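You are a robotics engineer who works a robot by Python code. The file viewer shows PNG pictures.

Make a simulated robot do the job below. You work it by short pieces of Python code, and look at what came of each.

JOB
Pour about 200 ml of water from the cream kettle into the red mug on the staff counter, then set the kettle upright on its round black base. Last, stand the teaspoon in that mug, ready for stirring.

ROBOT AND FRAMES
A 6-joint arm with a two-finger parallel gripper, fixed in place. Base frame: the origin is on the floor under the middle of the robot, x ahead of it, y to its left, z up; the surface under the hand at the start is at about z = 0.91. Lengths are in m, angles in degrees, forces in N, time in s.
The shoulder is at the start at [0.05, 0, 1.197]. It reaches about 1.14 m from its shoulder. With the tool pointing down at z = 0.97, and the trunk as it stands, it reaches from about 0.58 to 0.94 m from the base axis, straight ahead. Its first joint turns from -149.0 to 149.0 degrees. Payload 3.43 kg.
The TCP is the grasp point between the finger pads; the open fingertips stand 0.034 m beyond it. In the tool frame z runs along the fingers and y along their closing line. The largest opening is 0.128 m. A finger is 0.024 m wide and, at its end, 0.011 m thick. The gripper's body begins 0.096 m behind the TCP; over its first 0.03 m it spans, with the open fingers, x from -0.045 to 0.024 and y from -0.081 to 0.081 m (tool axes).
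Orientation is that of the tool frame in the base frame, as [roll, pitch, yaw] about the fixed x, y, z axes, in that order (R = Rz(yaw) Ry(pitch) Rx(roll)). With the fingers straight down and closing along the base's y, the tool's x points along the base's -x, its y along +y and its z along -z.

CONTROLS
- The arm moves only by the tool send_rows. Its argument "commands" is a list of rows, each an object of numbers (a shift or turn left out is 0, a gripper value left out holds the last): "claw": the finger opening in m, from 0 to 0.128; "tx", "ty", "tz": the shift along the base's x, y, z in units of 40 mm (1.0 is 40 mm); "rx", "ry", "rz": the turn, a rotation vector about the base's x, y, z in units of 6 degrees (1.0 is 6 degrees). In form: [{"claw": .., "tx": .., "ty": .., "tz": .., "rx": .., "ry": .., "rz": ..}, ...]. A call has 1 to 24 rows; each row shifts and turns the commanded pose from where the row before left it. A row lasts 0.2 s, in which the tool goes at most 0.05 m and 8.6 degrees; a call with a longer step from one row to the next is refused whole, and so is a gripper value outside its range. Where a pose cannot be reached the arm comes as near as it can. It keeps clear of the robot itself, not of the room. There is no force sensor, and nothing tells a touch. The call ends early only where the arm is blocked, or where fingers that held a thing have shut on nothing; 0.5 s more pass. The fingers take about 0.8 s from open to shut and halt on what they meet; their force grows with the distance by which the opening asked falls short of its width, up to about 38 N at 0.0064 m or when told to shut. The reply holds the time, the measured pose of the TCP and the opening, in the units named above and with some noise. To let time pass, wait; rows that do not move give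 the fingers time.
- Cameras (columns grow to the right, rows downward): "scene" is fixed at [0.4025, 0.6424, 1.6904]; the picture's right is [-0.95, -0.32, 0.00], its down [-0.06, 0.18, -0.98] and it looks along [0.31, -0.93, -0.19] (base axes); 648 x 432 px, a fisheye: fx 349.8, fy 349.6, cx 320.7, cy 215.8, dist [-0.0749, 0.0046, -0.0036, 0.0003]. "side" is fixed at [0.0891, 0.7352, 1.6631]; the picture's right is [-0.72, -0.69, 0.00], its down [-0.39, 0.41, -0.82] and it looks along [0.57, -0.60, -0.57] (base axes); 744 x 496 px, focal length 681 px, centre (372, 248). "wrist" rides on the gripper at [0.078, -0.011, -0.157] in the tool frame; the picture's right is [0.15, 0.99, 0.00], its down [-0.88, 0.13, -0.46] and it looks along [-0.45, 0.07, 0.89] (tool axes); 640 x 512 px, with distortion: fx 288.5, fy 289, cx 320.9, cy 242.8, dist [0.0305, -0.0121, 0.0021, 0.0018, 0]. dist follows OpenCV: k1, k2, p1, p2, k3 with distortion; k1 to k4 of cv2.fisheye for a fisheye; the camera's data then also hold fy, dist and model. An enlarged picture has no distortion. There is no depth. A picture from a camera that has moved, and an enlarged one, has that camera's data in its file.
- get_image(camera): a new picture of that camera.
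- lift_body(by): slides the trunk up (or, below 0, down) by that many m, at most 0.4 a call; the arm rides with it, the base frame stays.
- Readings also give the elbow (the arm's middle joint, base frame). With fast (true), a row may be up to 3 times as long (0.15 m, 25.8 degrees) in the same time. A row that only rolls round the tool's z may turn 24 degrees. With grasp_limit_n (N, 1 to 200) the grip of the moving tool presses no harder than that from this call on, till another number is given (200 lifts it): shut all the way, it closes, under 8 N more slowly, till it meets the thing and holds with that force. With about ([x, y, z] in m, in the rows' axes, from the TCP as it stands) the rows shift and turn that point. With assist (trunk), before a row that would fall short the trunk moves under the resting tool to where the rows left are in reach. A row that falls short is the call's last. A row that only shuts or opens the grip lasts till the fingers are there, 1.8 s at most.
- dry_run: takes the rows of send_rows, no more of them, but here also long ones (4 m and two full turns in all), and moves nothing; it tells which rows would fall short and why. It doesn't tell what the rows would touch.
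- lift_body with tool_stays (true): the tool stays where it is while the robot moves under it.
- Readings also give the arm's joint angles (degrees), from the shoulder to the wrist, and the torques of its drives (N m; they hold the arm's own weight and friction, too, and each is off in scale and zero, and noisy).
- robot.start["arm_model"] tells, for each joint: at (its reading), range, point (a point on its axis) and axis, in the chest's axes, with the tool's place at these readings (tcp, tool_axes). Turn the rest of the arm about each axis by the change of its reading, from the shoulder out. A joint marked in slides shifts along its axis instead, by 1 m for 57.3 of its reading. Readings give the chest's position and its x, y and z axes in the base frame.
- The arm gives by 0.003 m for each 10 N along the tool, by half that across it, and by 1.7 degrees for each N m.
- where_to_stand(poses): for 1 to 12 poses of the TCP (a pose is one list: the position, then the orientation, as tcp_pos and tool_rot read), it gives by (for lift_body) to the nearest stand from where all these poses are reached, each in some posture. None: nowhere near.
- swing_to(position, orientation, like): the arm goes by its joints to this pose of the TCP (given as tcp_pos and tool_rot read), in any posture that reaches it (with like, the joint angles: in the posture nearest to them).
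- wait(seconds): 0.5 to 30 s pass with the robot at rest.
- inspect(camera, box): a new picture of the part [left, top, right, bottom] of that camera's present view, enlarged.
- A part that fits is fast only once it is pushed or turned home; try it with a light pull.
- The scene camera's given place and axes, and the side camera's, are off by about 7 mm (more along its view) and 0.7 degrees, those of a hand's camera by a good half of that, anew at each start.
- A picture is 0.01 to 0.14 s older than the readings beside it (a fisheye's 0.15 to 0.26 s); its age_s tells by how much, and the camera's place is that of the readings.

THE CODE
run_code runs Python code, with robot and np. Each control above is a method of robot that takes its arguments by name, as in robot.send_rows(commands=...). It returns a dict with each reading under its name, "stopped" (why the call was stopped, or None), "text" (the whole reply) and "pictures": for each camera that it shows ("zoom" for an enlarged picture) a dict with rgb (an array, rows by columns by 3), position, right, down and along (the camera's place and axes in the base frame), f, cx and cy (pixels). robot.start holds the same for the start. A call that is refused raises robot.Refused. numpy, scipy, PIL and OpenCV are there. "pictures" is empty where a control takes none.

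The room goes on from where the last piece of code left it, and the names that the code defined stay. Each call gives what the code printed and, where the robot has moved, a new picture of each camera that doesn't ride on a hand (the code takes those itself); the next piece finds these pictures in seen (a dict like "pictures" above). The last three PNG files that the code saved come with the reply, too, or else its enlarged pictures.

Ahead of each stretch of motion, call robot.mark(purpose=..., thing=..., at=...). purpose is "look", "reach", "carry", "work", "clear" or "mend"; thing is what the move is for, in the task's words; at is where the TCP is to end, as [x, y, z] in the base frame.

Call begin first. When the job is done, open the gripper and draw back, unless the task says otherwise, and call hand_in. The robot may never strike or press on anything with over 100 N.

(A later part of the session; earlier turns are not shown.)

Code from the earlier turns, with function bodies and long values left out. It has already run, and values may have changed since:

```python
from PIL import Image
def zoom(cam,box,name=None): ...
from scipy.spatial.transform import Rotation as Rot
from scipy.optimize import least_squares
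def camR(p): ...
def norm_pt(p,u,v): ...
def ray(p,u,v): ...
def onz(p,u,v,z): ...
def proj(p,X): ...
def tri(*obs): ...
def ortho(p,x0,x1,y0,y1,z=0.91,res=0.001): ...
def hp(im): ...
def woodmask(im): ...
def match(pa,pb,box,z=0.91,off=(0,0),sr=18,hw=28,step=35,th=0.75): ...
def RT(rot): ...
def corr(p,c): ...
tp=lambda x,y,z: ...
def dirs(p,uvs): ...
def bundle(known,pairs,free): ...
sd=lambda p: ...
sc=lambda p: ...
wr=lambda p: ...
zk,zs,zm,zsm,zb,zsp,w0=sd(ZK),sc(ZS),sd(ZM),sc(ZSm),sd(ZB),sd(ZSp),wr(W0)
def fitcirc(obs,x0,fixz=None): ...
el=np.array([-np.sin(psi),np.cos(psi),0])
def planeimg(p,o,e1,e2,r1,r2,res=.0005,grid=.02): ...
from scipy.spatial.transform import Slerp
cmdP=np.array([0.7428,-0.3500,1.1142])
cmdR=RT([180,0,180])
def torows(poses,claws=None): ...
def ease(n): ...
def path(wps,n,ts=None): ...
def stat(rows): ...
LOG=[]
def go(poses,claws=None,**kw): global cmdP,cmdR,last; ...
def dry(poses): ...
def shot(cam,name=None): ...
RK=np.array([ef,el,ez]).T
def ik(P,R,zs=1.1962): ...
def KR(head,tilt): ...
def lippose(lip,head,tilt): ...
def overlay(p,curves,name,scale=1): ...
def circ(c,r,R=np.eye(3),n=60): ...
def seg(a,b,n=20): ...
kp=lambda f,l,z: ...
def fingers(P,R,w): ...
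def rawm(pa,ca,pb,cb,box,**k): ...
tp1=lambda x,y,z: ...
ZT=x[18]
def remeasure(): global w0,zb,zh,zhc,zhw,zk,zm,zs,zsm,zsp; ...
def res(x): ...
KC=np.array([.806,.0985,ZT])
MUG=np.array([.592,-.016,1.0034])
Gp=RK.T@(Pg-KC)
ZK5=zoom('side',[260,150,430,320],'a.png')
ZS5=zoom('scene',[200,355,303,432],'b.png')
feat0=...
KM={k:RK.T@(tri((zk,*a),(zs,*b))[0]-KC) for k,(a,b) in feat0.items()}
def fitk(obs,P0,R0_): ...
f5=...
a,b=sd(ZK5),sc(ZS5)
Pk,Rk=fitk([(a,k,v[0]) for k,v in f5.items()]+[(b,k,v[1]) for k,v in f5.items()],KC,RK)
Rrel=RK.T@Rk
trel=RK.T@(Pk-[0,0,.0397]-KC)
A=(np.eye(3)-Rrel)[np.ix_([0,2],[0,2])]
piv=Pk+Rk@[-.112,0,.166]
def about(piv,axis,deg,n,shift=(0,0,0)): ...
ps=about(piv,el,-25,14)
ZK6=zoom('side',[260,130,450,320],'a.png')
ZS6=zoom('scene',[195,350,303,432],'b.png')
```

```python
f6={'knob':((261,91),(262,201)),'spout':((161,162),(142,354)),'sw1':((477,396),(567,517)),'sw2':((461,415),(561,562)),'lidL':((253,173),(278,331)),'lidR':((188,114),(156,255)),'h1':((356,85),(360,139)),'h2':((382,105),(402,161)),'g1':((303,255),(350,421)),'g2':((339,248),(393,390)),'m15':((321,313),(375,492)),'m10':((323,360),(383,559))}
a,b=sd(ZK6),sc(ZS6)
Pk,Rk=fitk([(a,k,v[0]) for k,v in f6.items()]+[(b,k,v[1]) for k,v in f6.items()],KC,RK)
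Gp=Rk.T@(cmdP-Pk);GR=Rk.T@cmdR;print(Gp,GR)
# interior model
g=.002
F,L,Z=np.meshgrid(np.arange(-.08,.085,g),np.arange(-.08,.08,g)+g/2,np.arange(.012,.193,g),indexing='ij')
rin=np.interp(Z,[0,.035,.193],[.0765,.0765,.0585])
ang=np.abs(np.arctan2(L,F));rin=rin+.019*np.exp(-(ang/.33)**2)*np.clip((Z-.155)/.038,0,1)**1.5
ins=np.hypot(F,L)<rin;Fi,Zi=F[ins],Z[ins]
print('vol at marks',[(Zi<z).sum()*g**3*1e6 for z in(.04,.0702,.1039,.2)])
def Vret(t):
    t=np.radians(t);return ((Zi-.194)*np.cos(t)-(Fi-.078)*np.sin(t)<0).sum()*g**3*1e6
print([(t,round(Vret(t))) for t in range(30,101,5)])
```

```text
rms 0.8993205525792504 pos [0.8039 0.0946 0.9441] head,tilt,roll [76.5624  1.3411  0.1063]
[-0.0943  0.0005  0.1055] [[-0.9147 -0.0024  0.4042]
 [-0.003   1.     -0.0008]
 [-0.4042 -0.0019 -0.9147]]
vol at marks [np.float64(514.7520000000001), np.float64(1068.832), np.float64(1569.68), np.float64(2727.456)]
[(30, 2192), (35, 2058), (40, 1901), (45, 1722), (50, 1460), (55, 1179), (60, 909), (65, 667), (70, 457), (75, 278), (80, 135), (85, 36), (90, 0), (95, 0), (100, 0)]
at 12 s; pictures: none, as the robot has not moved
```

```python
LIP=np.array([.081,0,.194])
KP=np.vstack([circ([0,0,z],np.interp(z,[0,.035,.196],[.079,.079,.063]),n=48) for z in np.linspace(0,.2,21)]+[seg([.066,0,.16],[.083,0,.195]),seg([-.035,.07,.025],[-.073,.105,.023]),seg([-.035,.07,.025],[-.051,.119,.025]),circ([.013,0,.225],.013)])
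def kpose(P,R):
    Rk=R@GR.T;return P-Rk@Gp,Rk
def clear(poses):
    out=[]
    for P,R in poses:
        p,r=kpose(P,R);X=p+KP@r.T
        d=np.hypot(np.clip(np.linalg.norm(X[:,:2]-MUG[:2],axis=1)-.041,0,9),np.clip(X[:,2]-MUG[2],0,9)).min()
        out.append((round(d*1000),round((X[:,2].min()-ZT)*1000)))
    return out
HEAD=85.;hd=np.array([np.cos(np.radians(HEAD)),np.sin(np.radians(HEAD)),0])
lip0=Pk+Rk@LIP;lip1=MUG-hd*.014+[0,0,.055]
def bez(c,t):
    c=np.array(c)
    while len(c)>1: c=c[:-1]*(1-t)+c[1:]*t
    return c[0]
ps=[]
for t in ease(24):
    lp=bez([lip0,lip0+[-.02,-.07,.03],lip1+[.04,.03,.09],lip1],t)
    Rr=(Rot.from_euler('ZYX',[76.56+(HEAD-76.56)*t,1.34+(50-1.34)*t**1.5,.106*(1-t)],degrees=True)).as_matrix()
    ps.append((lp+Rr@(Gp-LIP),Rr@GR))
print(clear(ps));print([ik(*p) for p in ps[::4]+ps[-1:]])
for t,dz in((58,.035),(65,.022),(72,.018),(80,.018),(88,.018)):
    p=lippose(MUG-hd*.012+[0,0,dz],HEAD,t);print(t,ik(*p),clear([p]))
dry(ps)
```

```text
[(71, 34), (69, 35), (65, 37), (58, 39), (49, 42), (38, 45), (24, 47), (6, 49), (1, 50), (8, 51), (6, 51), (0, 51), (0, 49), (0, 48), (6, 45), (16, 43), (24, 40), (31, 37), (35, 34), (37, 32), (38, 30), (37, 28), (37, 27), (37, 27)]
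[array([  7. ,  96.6,  11.5,  22.4, -93.7, -81.7]), array([  8.6,  97.8,  11.4,  21. , -95.9, -83.6]), array([  11.6,  101. ,   10.3,   14.4, -100.9,  -88.1]), array([  14.4,  105. ,    7.8,    1.9, -105.2,  -95.4]), array([  14.3,  107.3,    4.9,  -12.9, -105.2, -101.5]), array([  11.8,  106.9,    3.1,  -23.9, -102.9, -102.9]), array([  10.8,  106.5,    2.7,  -26.7, -102.2, -102.7])]
58 [   6.1  105.3    2.3  -35.  -101.9  -99.8] [(28, 29)]
65 [   2.1  104.1    2.2  -42.3 -102.4  -97.5] [(21, 37)]
72 [  -1.8  103.3    2.3  -49.6 -103.8  -95.8] [(16, 55)]
80 [  -6.1  102.2    2.5  -57.9 -105.9  -94.4] [(16, 81)]
88 [ -10.1  100.6    2.8  -66.1 -108.1  -93.4] [(16, 108)]
(np.float64(0.02643765994750499), np.float64(3.7105493073741123))
every row is in reach
at 12 s; pictures: scene, side
```

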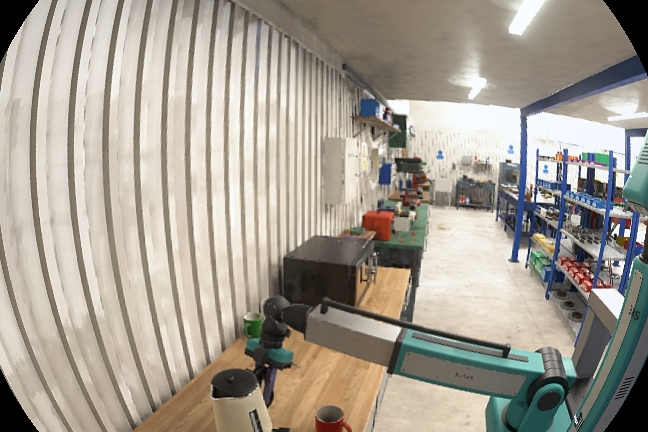

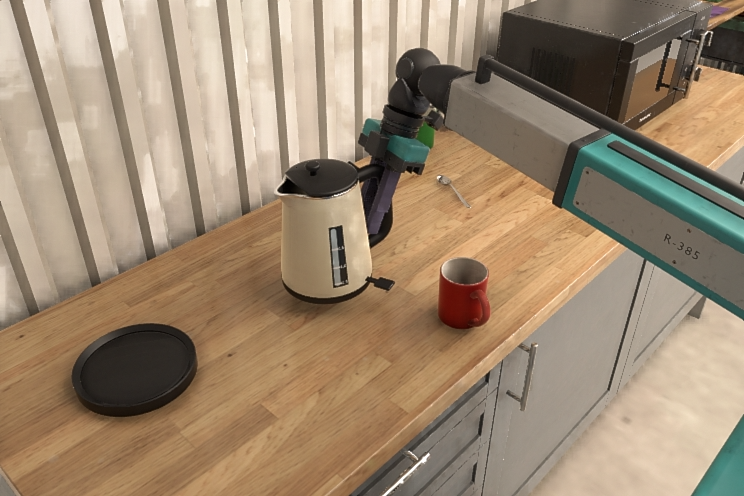

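```python
def mk(c1,c2,pw):
    ps=[]
    for t in ease(24):
        lp=bez([lip0,lip0+c1,lip1+c2,lip1],t)
        Rr=(Rot.from_euler('ZYX',[76.56+(HEAD-76.56)*t,1.34+(50-1.34)*t**pw,.106*(1-t)],degrees=True)).as_matrix()
        ps.append((lp+Rr@(Gp-LIP),Rr@GR))
    return ps
for c1,c2,pw in(([0,-.15,.03],[.13,-.02,.06],1.2),([0,-.17,.03],[.15,-.02,.05],1.2),([0,-.14,.04],[.13,-.01,.07],1.1)):
    ps=mk(np.array(c1),np.array(c2),pw);print(clear(ps),stat(torows(ps)),min(ik(*p)[4] for p in ps))
```

```text
[(71, 34), (67, 35), (62, 37), (55, 39), (47, 41), (37, 44), (33, 45), (35, 46), (46, 47), (62, 47), (61, 46), (60, 44), (59, 42), (59, 40), (58, 38), (56, 36), (53, 34), (50, 32), (46, 30), (43, 29), (40, 28), (38, 27), (37, 27), (37, 27)] (np.float64(0.024103436532375448), np.float64(3.422190174844757)) -103.7
[(71, 34), (67, 35), (61, 37), (54, 39), (46, 41), (38, 43), (36, 44), (42, 45), (55, 45), (71, 44), (70, 43), (70, 41), (69, 38), (67, 36), (65, 33), (60, 31), (55, 30), (50, 29), (46, 28), (42, 27), (40, 27), (38, 27), (37, 27), (37, 27)] (np.float64(0.024081541663427568), np.float64(3.422190174844757)) -103.2
[(71, 34), (67, 36), (61, 38), (55, 41), (47, 45), (37, 48), (32, 51), (35, 53), (46, 55), (61, 55), (59, 55), (58, 54), (58, 52), (58, 49), (57, 46), (55, 43), (53, 40), (50, 37), (46, 34), (43, 32), (40, 30), (38, 28), (37, 27), (37, 27)] (np.float64(0.02369158389744552), np.float64(3.3262476540725316)) -104.6
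at 12 s; pictures: none, as the robot has not moved
```

```python
ps=mk(np.array([0,-.17,.035]),np.array([.14,-.015,.055]),1.2)
robot.mark(purpose='carry',thing='cream kettle',at=[float(v) for v in ps[-1][0]])
go(ps)
ZK7=zoom('side',[390,130,630,340],'a.png');ZS7=zoom('scene',[280,335,385,432],'b.png');ZW7=zoom('wrist',[195,110,445,317],'c.png')
```

```text
t 17.6 stopped None tcp [0.574, -0.2102, 1.1348] err mm [-0.5333 -0.5113 -1.0473] rot err [ 0.0633  0.0496 -0.0164] grip 0.0234
  q [10.8, 106.5, 0.0, 2.6, -26.6, -102.2, -102.7] tau [-0.38, 22.97, -0.27, 7.9, -0.84, 0.32, 0.06] chest [0.0003, -0.0004, 1.197]
at 18 s; pictures: scene, side, a.png, b.png, c.png
```

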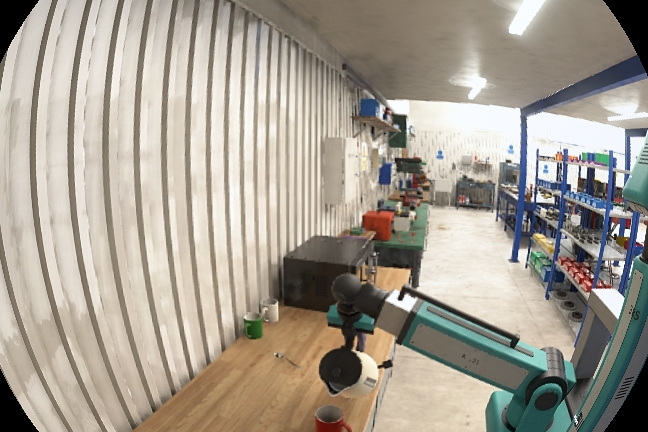

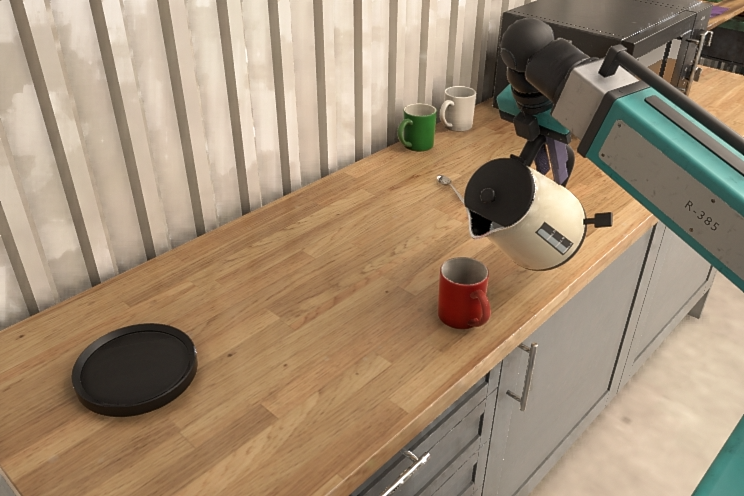

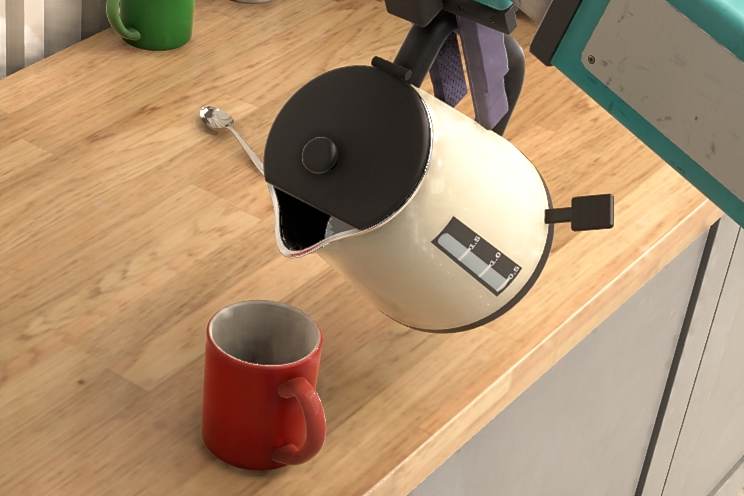

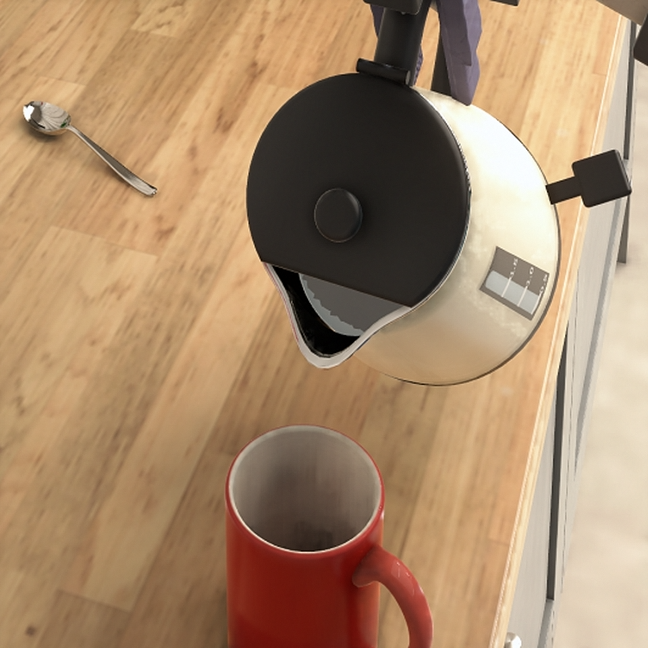

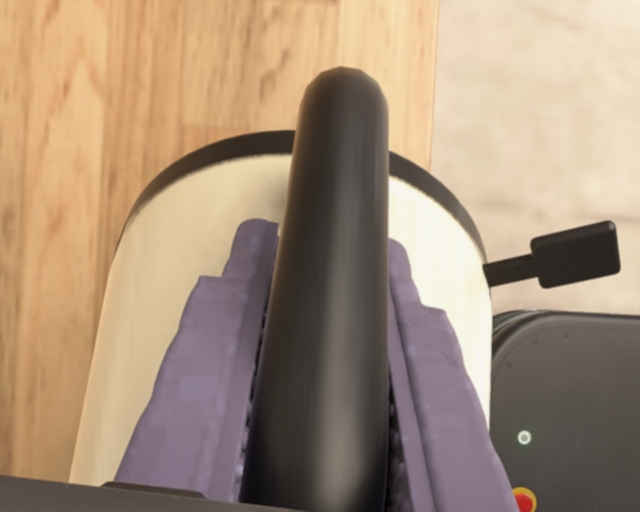

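```python
f7={'knob':((319,155),(337,215)),'spout':((285,256),(322,368)),'sw1':((613,195),(621,151)),'sw2':((613,228),(632,193)),'lidL':((363,229),(415,307)),'lidR':((266,180),(260,260)),'h1':((374,61),(358,66)),'h2':((408,76),(410,77)),'g1':((431,241),(479,289)),'g2':((454,216),(497,246))}
a,b=sd(ZK7),sc(ZS7)
p0,r0=kpose(cmdP,cmdR);print(p0)
Pk,Rk=fitk([(a,k,v[0]) for k,v in f7.items()]+[(b,k,v[1]) for k,v in f7.items()],p0,r0)
print('lip',Pk+Rk@LIP,p0+r0@LIP,tri((a,285,256),(b,322,368)),MUG)
def wallhit(p,u,v,Pk,Rk):
    o,d=ray(p,u,v);t=np.arange(.7,1.5,.0003);X=o+t[:,None]*d;Y=(X-Pk)@Rk
    inside=(np.hypot(Y[:,0],Y[:,1])<np.interp(Y[:,2],[0,.035,.193],[.0755,.0755,.0575]))&(Y[:,2]<.19)&(Y[:,2]>0)
    i=np.where(inside)[0];return (X[i[0]],Y[i[0]],X[i[-1]],Y[i[-1]]) if len(i) else None
ZI=zoom('scene',[318,375,350,403]);zi=sc(ZI);ZI2=zoom('side',[462,205,516,241]);zi2=sd(ZI2)
def wline(Pk,Rk,zw):
    out=[]
    for a_ in np.linspace(-np.pi,np.pi,240):
        z=np.linspace(0.012,.193,300);r=np.interp(z,[0,.035,.193],[.0755,.0755,.0575]);X=Pk+np.c_[r*np.cos(a_),r*np.sin(a_),z]@Rk.T
        i=np.argmin(abs(X[:,2]-zw))
        if abs(X[i,2]-zw)<.001: out.append(X[i])
    return np.array(out)
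def Vlev(Pk,Rk,zw): return ((Pk[2]+Rk[2,0]*Fi+Rk[2,2]*Zi)<zw).sum()*g**3*1e6*.955
lv=[.99,1.0,1.01,1.02,1.03,1.04];print([(z,round(Vlev(Pk,Rk,z))) for z in lv])
overlay(zi,[wline(Pk,Rk,z) for z in lv],'a.png',1.3);overlay(zi2,[wline(Pk,Rk,z) for z in lv],'b.png',1.3);
```

```text
[ 0.5733 -0.2299  0.9957]
rms 2.0699326318825766 pos [ 0.5729 -0.2281  0.9956] head,tilt,roll [85.2864 48.9075 -0.2101]
lip [ 0.5886 -0.0293  1.0621] [ 0.5908 -0.0299  1.0584] (array([ 0.5868, -0.0245,  1.0667]), [np.float64(0.0006834137812534525), np.float64(0.0006834137812537282)]) [ 0.592  -0.016   1.0034]
[(0.99, 172), (1.0, 273), (1.01, 400), (1.02, 552), (1.03, 726), (1.04, 921)]
at 18 s; pictures: a.png, b.png
```

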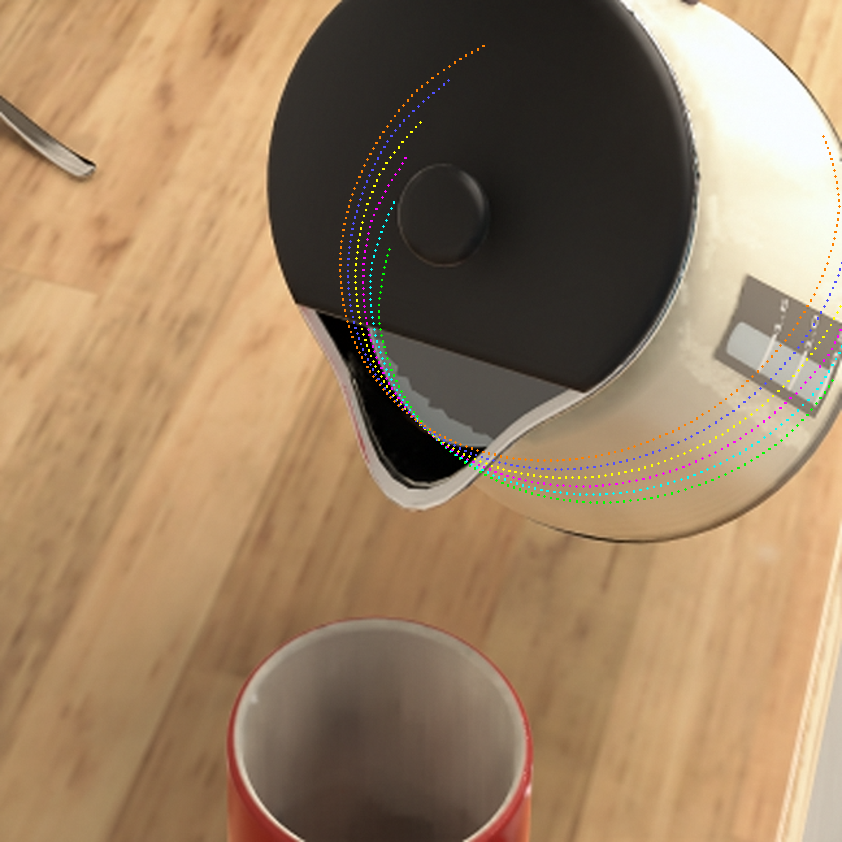

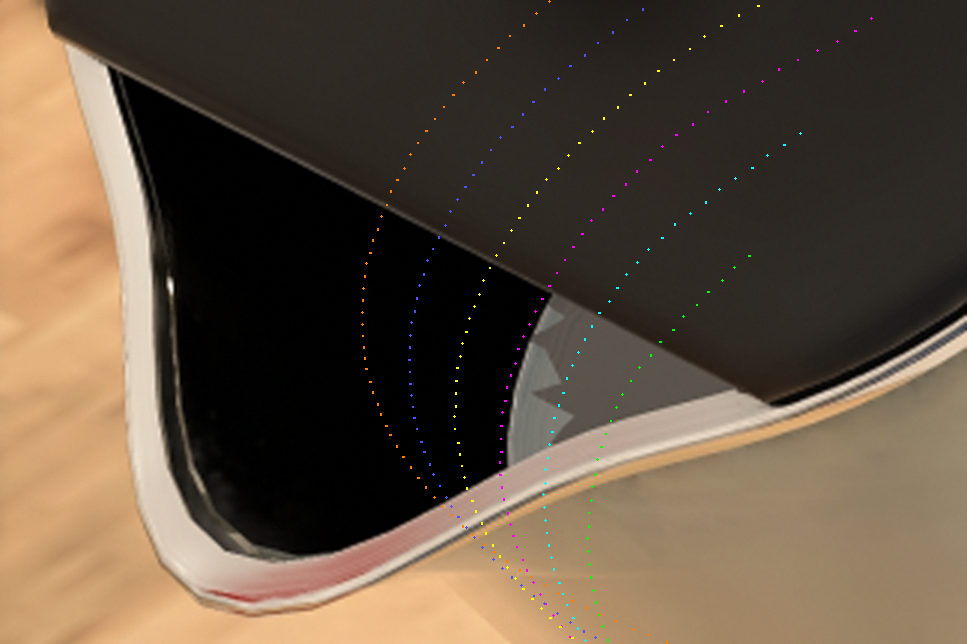

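```python
curL=lip1.copy();curT=50.
def tiltto(lip,T,n,hold=0):
    global curL,curT
    ps=[lippose(curL+(lip-curL)*t,HEAD,curT+(T-curT)*t) for t in ease(n)];ps+=[ps[-1]]*hold
    c=clear(ps);print('min clear',min(x[0] for x in c),min(x[1] for x in c))
    go(ps);curL,curT=np.array(lip),T
LP=MUG-hd*.014+[.003,0,.019]
robot.mark(purpose='work',thing='pour water from the cream kettle into the red mug',at=[float(v) for v in lippose(LP,HEAD,78)[0]])
tiltto(LP,67,12)
def look():
    global A,B,Wz
    A=sd(zoom('side',[420,215,540,305]));B=sc(zoom('scene',[305,380,355,432]));Wz=zoom('wrist',[195,110,445,317])
    Image.fromarray(A['rgb']).save('a.png');Image.fromarray(B['rgb']).save('b.png');Image.fromarray(Wz['rgb']).save('c.png')
look()
```

```text
min clear 18 27
t 20.1 stopped None tcp [0.5802, -0.1795, 1.1496] err mm [ 0.0059 -0.2244  0.3713] rot err [0.1634 0.0488 0.0087] grip 0.0235
  q [1.3, 103.7, 0.0, 2.3, -44.2, -102.5, -97.0] tau [-0.84, 23.19, -0.69, 6.42, -1.54, 0.12, -0.01] chest [0.0004, -0.0004, 1.197]
at 20 s; pictures: scene, side, a.png, b.png, c.png
```

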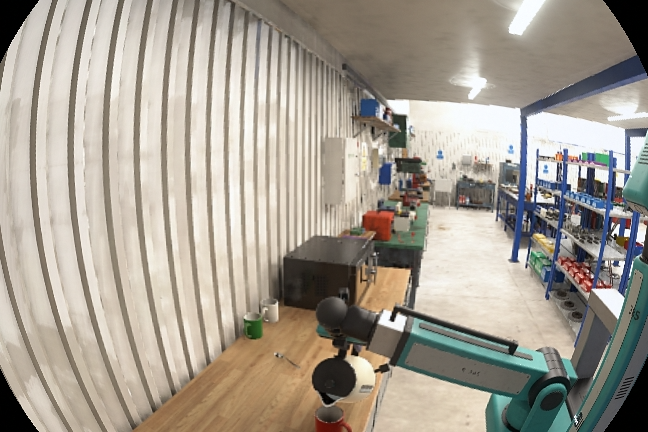

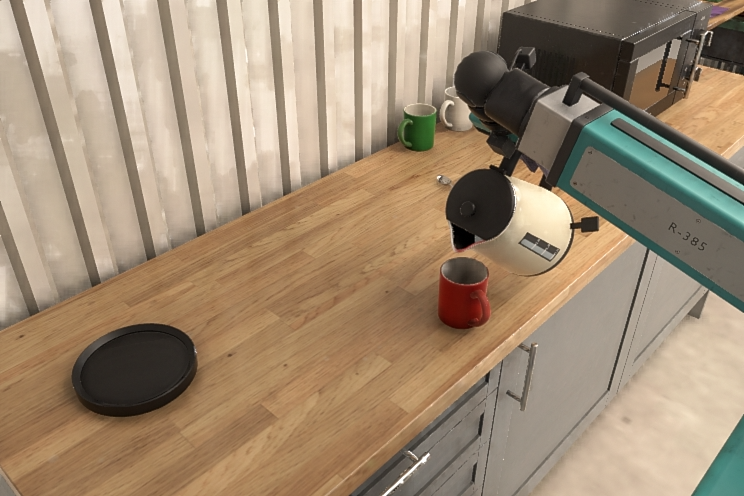

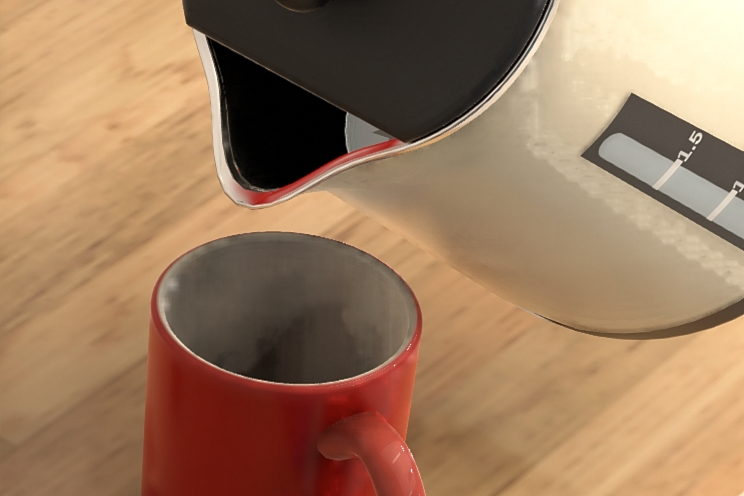

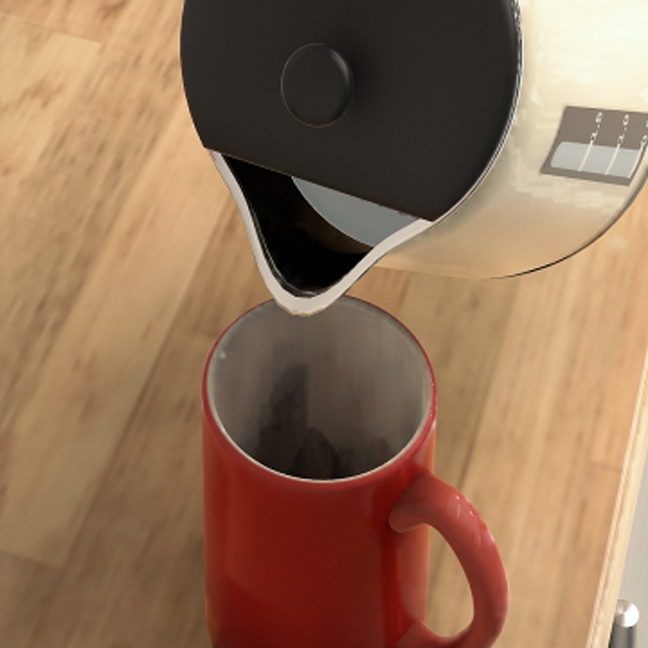

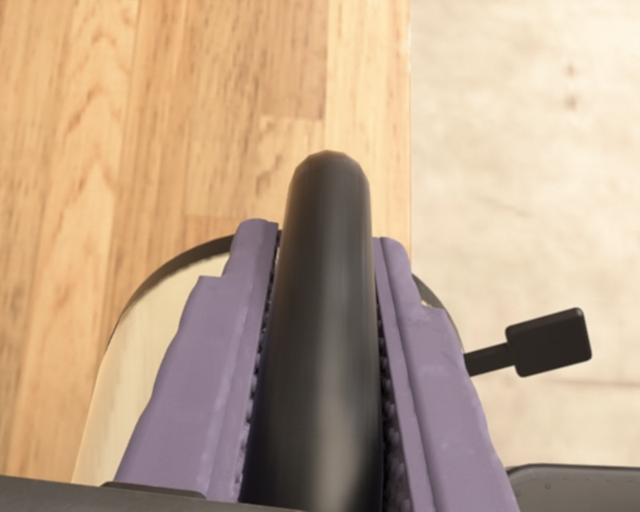

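```python
ZK8=zoom('side',[410,125,620,335],'a.png');ZS8=zoom('scene',[300,330,398,432],'b.png');ZW8=zoom('wrist',[195,110,445,317],'c.png')
```

```text
at 20 s; pictures: a.png, b.png, c.png
```

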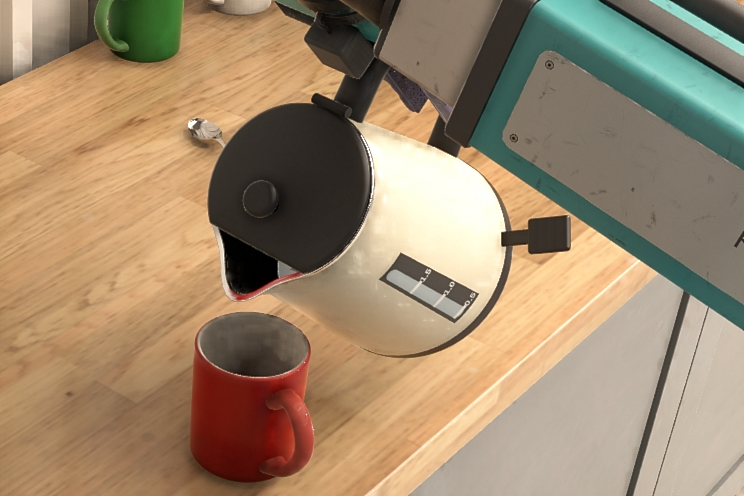

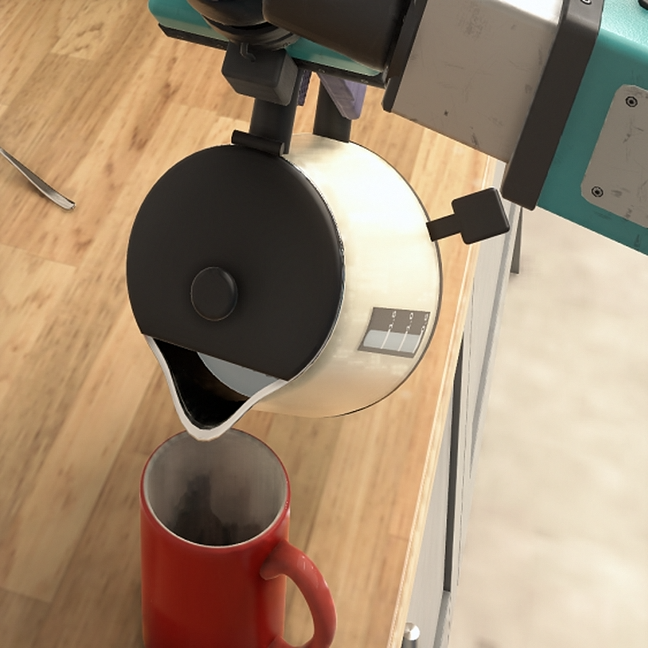

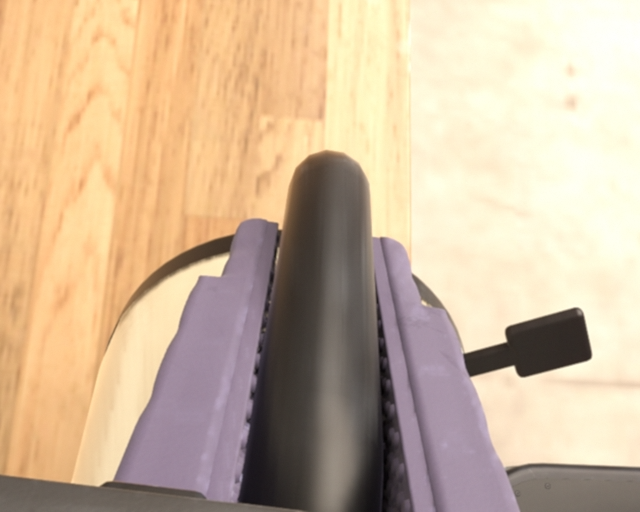

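```python
Pk7,Rk7=Pk,Rk;P7,R7=LOG[-2][0],LOG[-2][1]
f8={'knob':((259,199),(213,294)),'spout':((234,300),(204,441)),'sw1':((570,216),(495,187)),'sw2':((570,250),(510,229)),'lidL':((305,274),(289,381)),'lidR':((210,222),(140,332)),'h1':((314,98),(234,136)),'h2':((349,112),(282,149)),'g1':((378,280),(357,350)),'g2':((400,252),(373,307))}
a,b=sd(ZK8),sc(ZS8)
p0,r0=kpose(cmdP,cmdR);print(p0)
Pk,Rk=fitk([(a,k,v[0]) for k,v in f8.items()]+[(b,k,v[1]) for k,v in f8.items()],p0,r0)
print('lip',Pk+Rk@LIP,p0+r0@LIP,MUG,'lowest',(Pk+KP@Rk.T)[:,2].min()-ZT)
G7=(Rk7.T@(P7-Pk7),Rk7.T@R7);G8=(Rk.T@(cmdP-Pk),Rk.T@cmdR)
print(G7,G8)
Q=G8[1]@G7[1].T;t_=G8[0]-Q@G7[0];print('pivot',np.linalg.solve((np.eye(3)-Q)[np.ix_([0,2],[0,2])],t_[[0,2]]),np.degrees(Rot.from_matrix(Q).as_rotvec()))
for L_ in LOG: print(L_[2]['clock'],L_[2]['joint angles'],L_[2]['joint torques'],L_[2]['grip_width'])
```

```text
[ 0.5755 -0.2394  1.0212]
rms 2.374394905687821 pos [ 0.5795 -0.1971  1.0022] head,tilt,roll [85.1512 53.9161 -0.7275]
lip [0.5943 0.0068 1.0509] [ 0.5938 -0.0299  1.0224] [ 0.592  -0.016   1.0034] lowest 0.03004107032410841
(array([-0.0935, -0.0005,  0.1061]), array([[-0.9222,  0.0008,  0.3867],
       [ 0.0029,  1.    ,  0.0048],
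       [-0.3867,  0.0056, -0.9222]])) (array([-0.1084, -0.0005,  0.101 ]), array([[-0.9824, -0.0012,  0.1866],
       [ 0.0013,  0.9999,  0.0135],
       [-0.1866,  0.0135, -0.9823]]))
pivot [-0.1249  0.1742] [ 0.4511 11.9898  0.2323]
3.4 [6.6, 97.4, 0.0, 11.8, -2.3, -97.7, -83.6] [-0.74, 20.59, -0.02, 0.94, 0.0, -0.04, 0.11] 0.0754
5.2 [0.9, 94.7, 0.0, 12.0, -2.3, -95.2, -77.7] [-0.44, 21.57, 0.14, 0.86, 0.17, -0.11, 0.04] 0.0754
6.8 [0.9, 94.7, 0.0, 12.0, -2.2, -95.2, -77.7] [-1.46, 20.54, -0.35, 0.69, 0.13, -0.14, -0.05] 0.0234
9.0 [0.9, 97.8, 0.0, 12.3, -2.4, -98.4, -77.9] [-0.35, 27.93, 0.74, 2.02, 0.17, -0.16, 0.11] 0.0234
12.3 [6.7, 96.6, 0.0, 11.5, 21.5, -93.8, -81.4] [-2.08, 29.73, -0.03, 1.3, 1.74, 0.16, 0.12] 0.0234
17.6 [10.8, 106.5, 0.0, 2.6, -26.6, -102.2, -102.7] [-0.38, 22.97, -0.27, 7.9, -0.84, 0.32, 0.06] 0.0234
20.1 [1.3, 103.7, 0.0, 2.3, -44.2, -102.5, -97.0] [-0.84, 23.19, -0.69, 6.42, -1.54, 0.12, -0.01] 0.0235
at 20 s; pictures: none, as the robot has not moved
```

```python
PV=np.array([-.12,0,.17]);pv0=Pk+Rk@PV;pvt=cmdR.T@(pv0-cmdP)
K2=np.array([.615,-.18,ZT])
Rend=KR(HEAD,.7)@GR;pv1=K2+[0,0,.018]+KR(HEAD,.7)@PV
print(pv0,pv1,pvt,GR.T@(PV-Gp))
ps=[];cl=[]
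def clr(p,r):
    X=p+KP@r.T
    return round(1000*np.hypot(np.clip(np.linalg.norm(X[:,:2]-MUG[:2],axis=1)-.041,0,9),np.clip(X[:,2]-MUG[2],0,9)).min()),round((X[:,2].min()-ZT)*1000)
for t in ease(22):
    T=67+(.7-67)*t;pv=bez([pv0,pv0+[0,-.05,.012],pv1+[-.01,.05,.125],pv1],t);R=KR(HEAD,T)@GR
    ps.append((pv-R@pvt,R))
    cl.append([clr(pv-KR(HEAD,k)@PV,KR(HEAD,k)) for k in (min(T,54),min(T,max(T-13,42)))])
print(cl);dry(ps)
```

```text
[ 0.583  -0.1305  1.1993] [ 0.6047 -0.2975  1.0977] [-0.0014  0.0014 -0.0699] [-0.0026 -0.0006 -0.0693]
[[(12, 30), (11, 30)], [(14, 31), (12, 30)], [(17, 32), (13, 31)], [(21, 33), (14, 32)], [(27, 34), (16, 34)], [(33, 36), (17, 37)], [(38, 36), (24, 38)], [(41, 36), (33, 38)], [(44, 37), (42, 38)], [(46, 38), (46, 38)], [(47, 40), (47, 40)], [(47, 40), (47, 40)], [(47, 40), (47, 40)], [(46, 39), (46, 39)], [(45, 38), (45, 38)], [(45, 35), (45, 35)], [(46, 31), (46, 31)], [(46, 27), (46, 27)], [(46, 23), (46, 23)], [(46, 20), (46, 20)], [(45, 18), (45, 18)], [(45, 17), (45, 17)]]
(np.float64(0.013398319941761511), np.float64(4.717736888759405))
every row is in reach
at 20 s; pictures: scene, side
```

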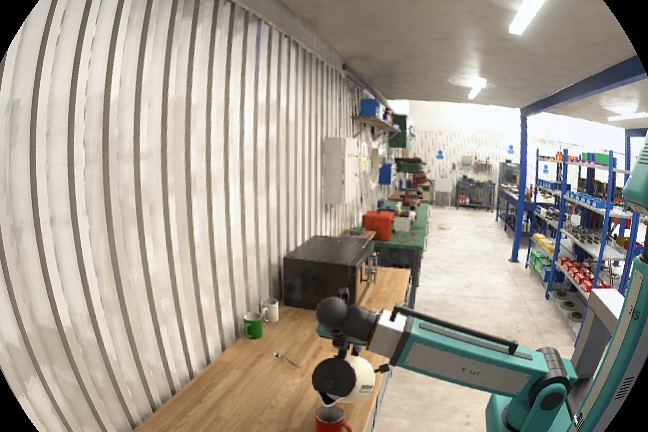

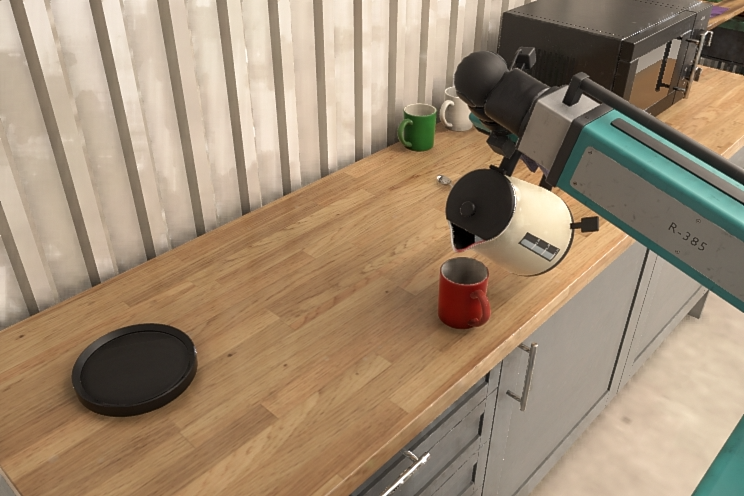

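```python
ps=[]
for t in ease(22):
    T=67+(.7-67)*t;pv=bez([pv0,pv0+[0,-.075,.015],pv1+[-.01,.04,.125],pv1],t);R=KR(HEAD,T)@GR
    ps.append((pv-R@pvt,R))
robot.mark(purpose='mend',thing='cream kettle',at=[float(v) for v in ps[-1][0]-[0,0,.017]])
go(ps)
ZK9=zoom('side',[410,110,600,300],'a.png');ZS9=zoom('scene',[300,325,385,415],'b.png');ZW9=zoom('wrist',[195,110,445,317],'c.png')
```

```text
t 25.8 stopped None tcp [0.6095, -0.2716, 1.0337] err mm [ 1.0054 -0.0702  0.8192] rot err [-0.1467 -0.0639 -0.1174] grip 0.0234
  q [33.8, 95.5, 0.0, 8.2, 20.9, -105.8, -114.9] tau [-1.16, 27.28, 0.24, 2.1, 1.71, -1.34, -0.06] chest [0.0005, -0.0004, 1.197]
at 26 s; pictures: scene, side, a.png, b.png, c.png
```

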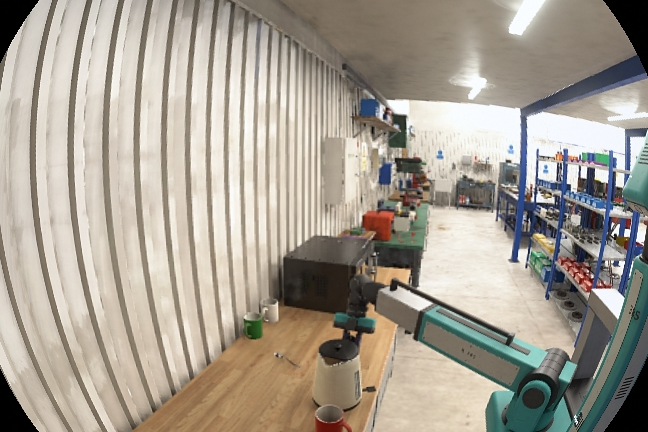

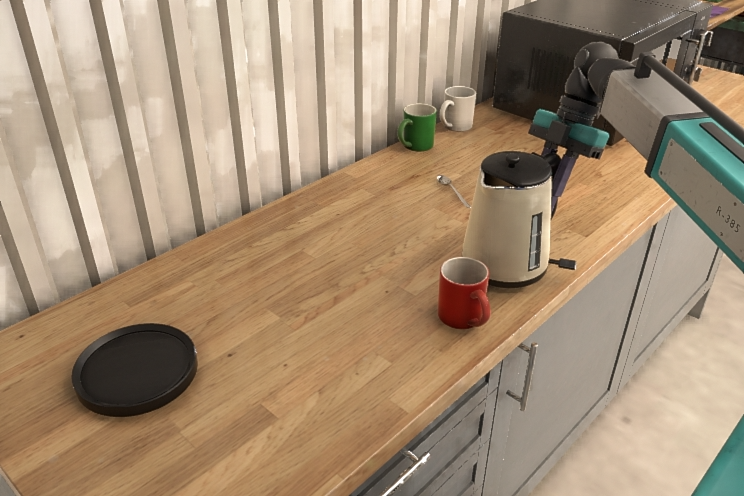

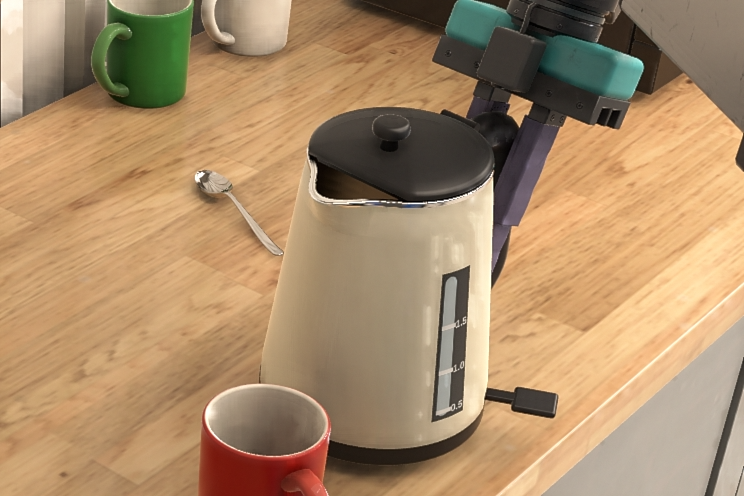

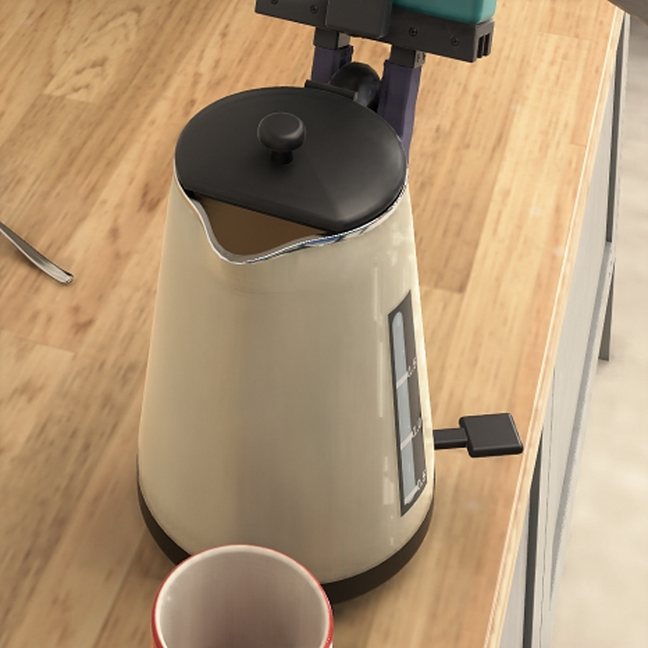

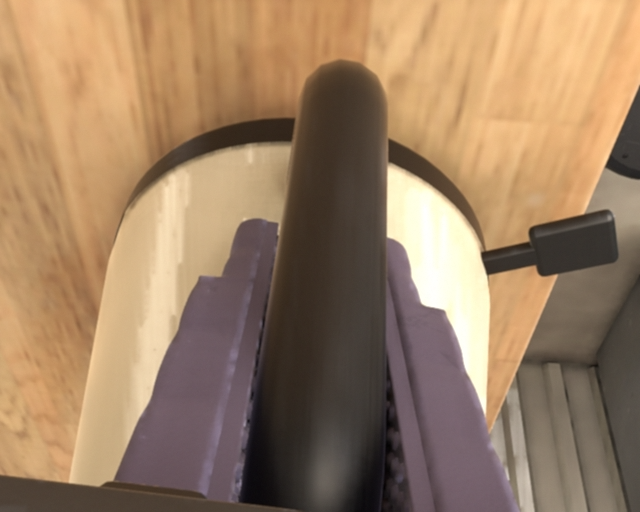

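```python
f9={'knob':((391,123),(281,127)),'spout':((319,202),(234,262)),'sw1':((558,394),(510,414)),'sw2':((555,414),(523,449)),'lidL':((407,201),(334,232)),'lidR':((308,153),(184,188)),'h1':((443,112),(307,84)),'g1':((443,274),(388,315)),'g2':((470,265),(411,289)),'m15':((448,327),(403,381)),'m10':((446,371),(407,442))}
a,b=sd(ZK9),sc(ZS9)
p0,r0=kpose(cmdP,cmdR);print(p0)
Pk,Rk=fitk([(a,k,v[0]) for k,v in f9.items()]+[(b,k,v[1]) for k,v in f9.items()],p0,r0)
print('lowest',(Pk+KP@Rk.T)[:,2].min()-ZT,'centre',Pk[2]-ZT,'pivot h',(Pk+Rk@PV)[2]-ZT-.17,Rk.T@(cmdP-Pk))
```

```text
[ 0.6171 -0.1789  0.9262]
rms 1.6408201888075247 pos [ 0.6181 -0.1803  0.9243] head,tilt,roll [85.4636  1.292  -0.732 ]
lowest 0.013955661731428814 centre 0.016002808173632754 pivot h 0.018651435923355636 [-0.0941  0.001   0.1065]
at 26 s; pictures: none, as the robot has not moved
```

```python
ps=path([(cmdP-[0,0,.018],cmdR)],6);ps+=[ps[-1]]*2
go(ps,[None]*7+[.052])
ZK10=zoom('side',[410,110,600,300],'a.png');ZS10=zoom('scene',[300,325,385,415],'b.png');ZW10=zoom('wrist',[195,110,445,317],'c.png')
```

```text
t 28.6 stopped None tcp [0.6093, -0.2713, 1.0147] err mm [ 0.8054  0.2298 -0.1808] rot err [-0.0236  0.2026 -0.0997] grip 0.0521
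  q [33.7, 93.8, 0.0, 8.2, 20.8, -104.6, -115.3] tau [0.5, 19.64, 0.55, -0.3, 0.31, -0.37, -0.06] chest [-0.0002, -0.0002, 1.1959]
at 29 s; pictures: scene, side, a.png, b.png, c.png
```

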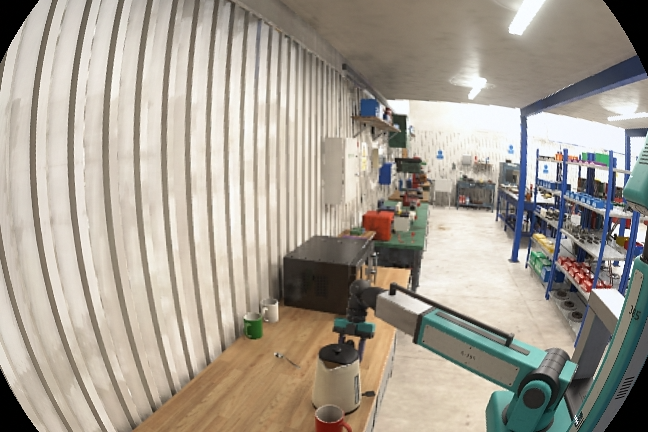

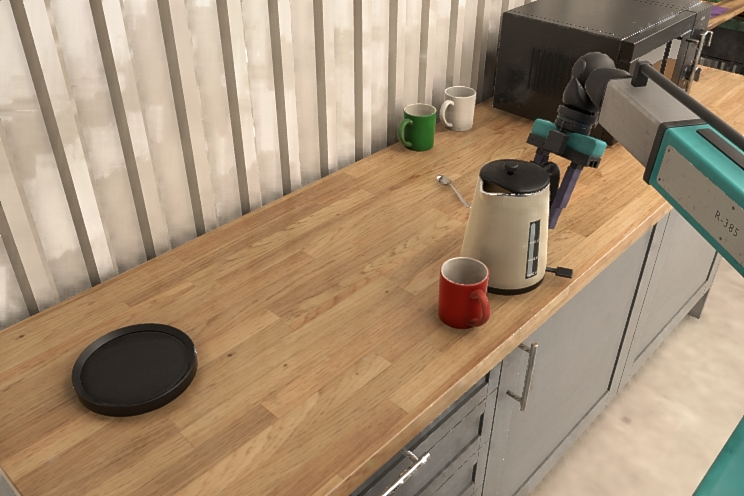

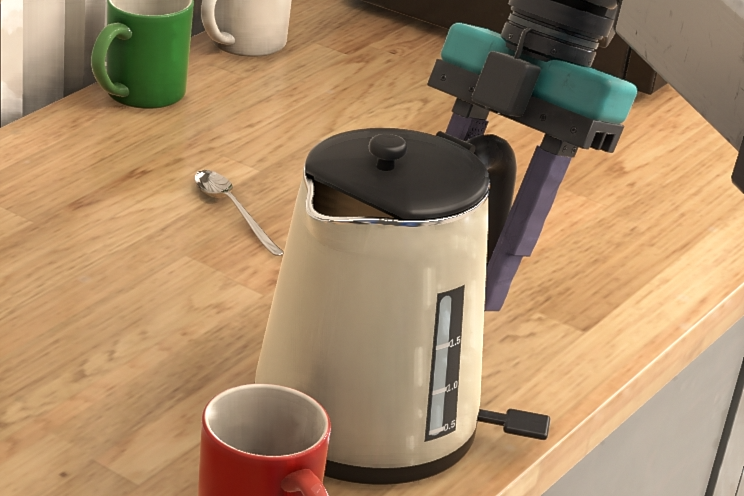

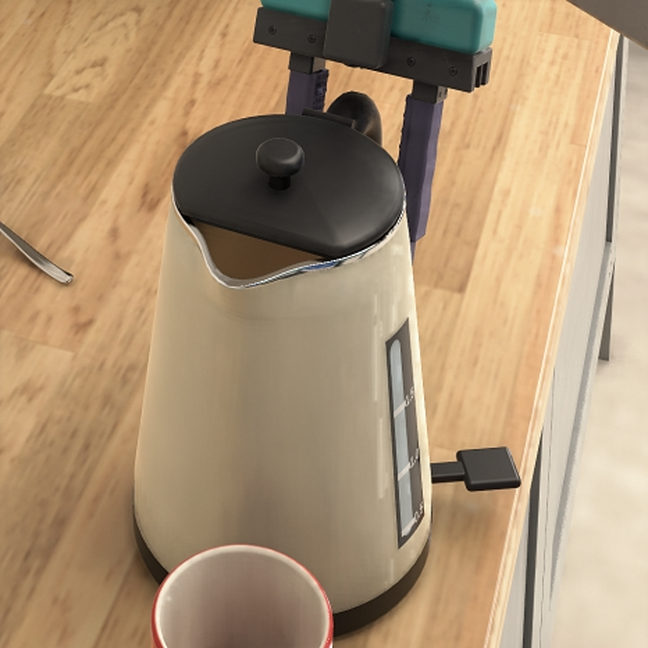

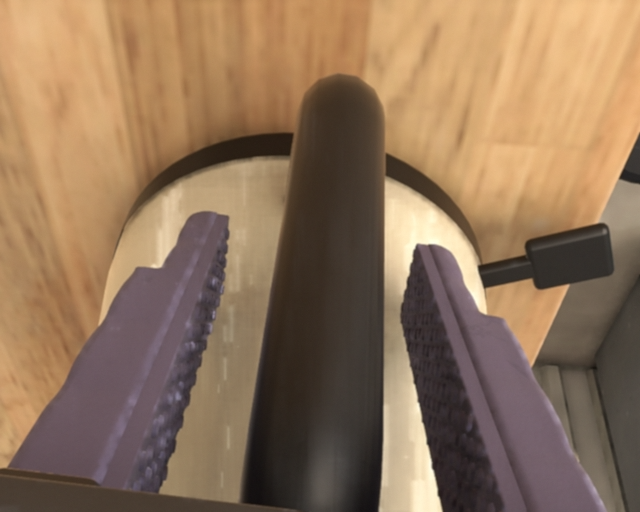

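```python
f10={'knob':((387,142),(280,153)),'spout':((314,217),(232,287)),'sw1':((550,416),(507,447)),'sw2':((547,436),(521,482)),'lidL':((402,219),(331,259)),'lidR':((305,172),(182,214)),'h1':((439,134),(305,112)),'g1':((438,293),(386,343)),'g2':((464,285),(408,317)),'m15':((443,347),(400,410)),'m10':((439,391),(403,472))}
a,b=sd(ZK10),sc(ZS10)
Pk,Rk=fitk([(a,k,v[0]) for k,v in f10.items()]+[(b,k,v[1]) for k,v in f10.items()],Pk,Rk)
print(Rk.T@(cmdP-Pk))
w_=wr(ZW10)
print(fitcirc([(w_,135,200),(w_,180,159),(w_,235,139),(w_,290,133),(w_,387,154),(w_,440,184),(w_,472,225)],[.6,-.18,.91,.078],ZT+.002))
R2=KR(HEAD,0);K2=cmdP-R2@np.array([-.0955,0,0]);K2[2]=ZT;print(K2,R2.T@(cmdP-K2),R2.T@cmdR)
HC=np.array([[-.066,.177],[-.085,.178],[-.102,.176],[-.114,.169],[-.121,.155],[-.1225,.13],[-.1255,.07],[-.123,.055],[-.113,.044],[-.095,.038],[-.078,.036]])
HCd=np.vstack([np.linspace(HC[i],HC[i+1],12) for i in range(len(HC)-1)]);HCd=np.c_[HCd[:,0],0*HCd[:,0],HCd[:,1]]
def gcheck(P,R):
    Y=(K2+HCd@R2.T-P)@R
    dbox=np.hypot(np.clip(np.maximum(-.045-Y[:,0],Y[:,0]-.024),0,9),np.clip(Y[:,2]+.096,0,9)).min()-.0115
    c=R2.T@(P+R@[-.012,0,.034]-K2)
    return round(dbox*1000,1),round(1000*(-c[0]-np.interp(c[2],[0,.035,.196],[.079,.079,.062])+.005),1)
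def slantR(a):
    a=np.radians(a);z=np.array([np.sin(a),0,-np.cos(a)]);y=np.array([0,1.,0]);return np.array([np.cross(y,z),y,z]).T
Gp2=np.array([-.1075,0,.058]);GR2=slantR(43.5)
Pn,Rn=K2+R2@Gp2,R2@GR2
sl=Slerp([0,1],Rot.from_matrix([cmdR,Rn]))
ps=[(bez([cmdP,(cmdP+Pn)/2+R2@[-.016,0,.004],Pn],t),sl(min(t,1)).as_matrix()) for t in ease(9)]
print(gcheck(cmdP,cmdR),[gcheck(*p) for p in ps],ik(Pn,Rn));dry(ps)
```

```text
rms 1.5691347868805716 pos [ 0.6179 -0.1738  0.91  ] head,tilt,roll [85.3005 -0.1493 -0.4712]
[-0.0979  0.0005  0.1051]
(array([ 0.6167, -0.1692,  0.91  ,  0.0808]), np.float64(0.0004809760660339224))
[ 0.6168 -0.1764  0.9083] [-0.0955 -0.      0.1066] [[-0.9195 -0.0024  0.393 ]
 [-0.003   1.     -0.0008]
 [-0.393  -0.0019 -0.9195]]
(np.float64(18.1), np.float64(1.9)) [(np.float64(17.8), np.float64(2.8)), (np.float64(16.7), np.float64(5.1)), (np.float64(15.2), np.float64(7.7)), (np.float64(12.8), np.float64(9.4)), (np.float64(9.8), np.float64(9.5)), (np.float64(9.8), np.float64(7.8)), (np.float64(9.4), np.float64(5.2)), (np.float64(8.7), np.float64(3.0)), (np.float64(8.8), np.float64(2.1))] [  39.8   85.8   10.8   36.9 -109.8 -119.5]
(np.float64(0.008694520868222467), np.float64(3.535438061098218))
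every row is in reach
at 29 s; pictures: scene, side
```

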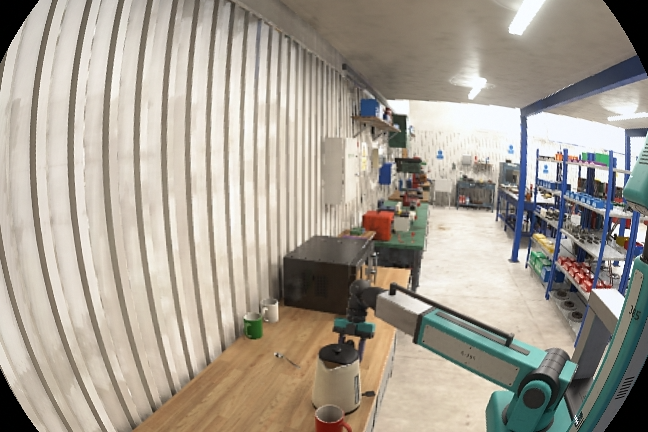

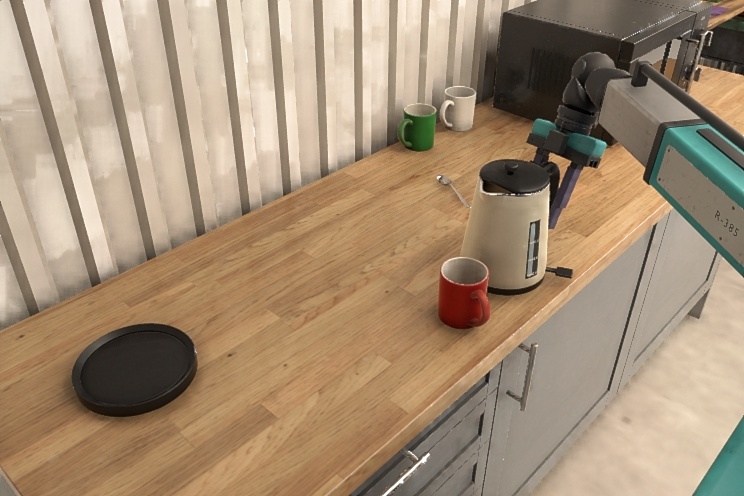

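```python
robot.mark(purpose='mend',thing='cream kettle',at=[float(v) for v in Pn])
go(ps)
ZK11=zoom('side',[480,130,640,290],'a.png');ZS11=zoom('scene',[300,325,385,415],'b.png');ZW11=zoom('wrist',[170,100,470,340],'c.png')
```

```text
t 30.9 stopped None tcp [0.6066, -0.2833, 0.9652] err mm [-0.8487  0.1842 -1.0703] rot err [-0.1993  0.0171  0.2   ] grip 0.0521
  q [39.8, 85.8, 0.0, 10.8, 36.8, -109.7, -119.6] tau [-0.74, 20.67, 0.05, -2.83, 0.48, -0.55, -0.03] chest [-0.0002, -0.0002, 1.1959]
at 31 s; pictures: scene, side, a.png, b.png, c.png
```

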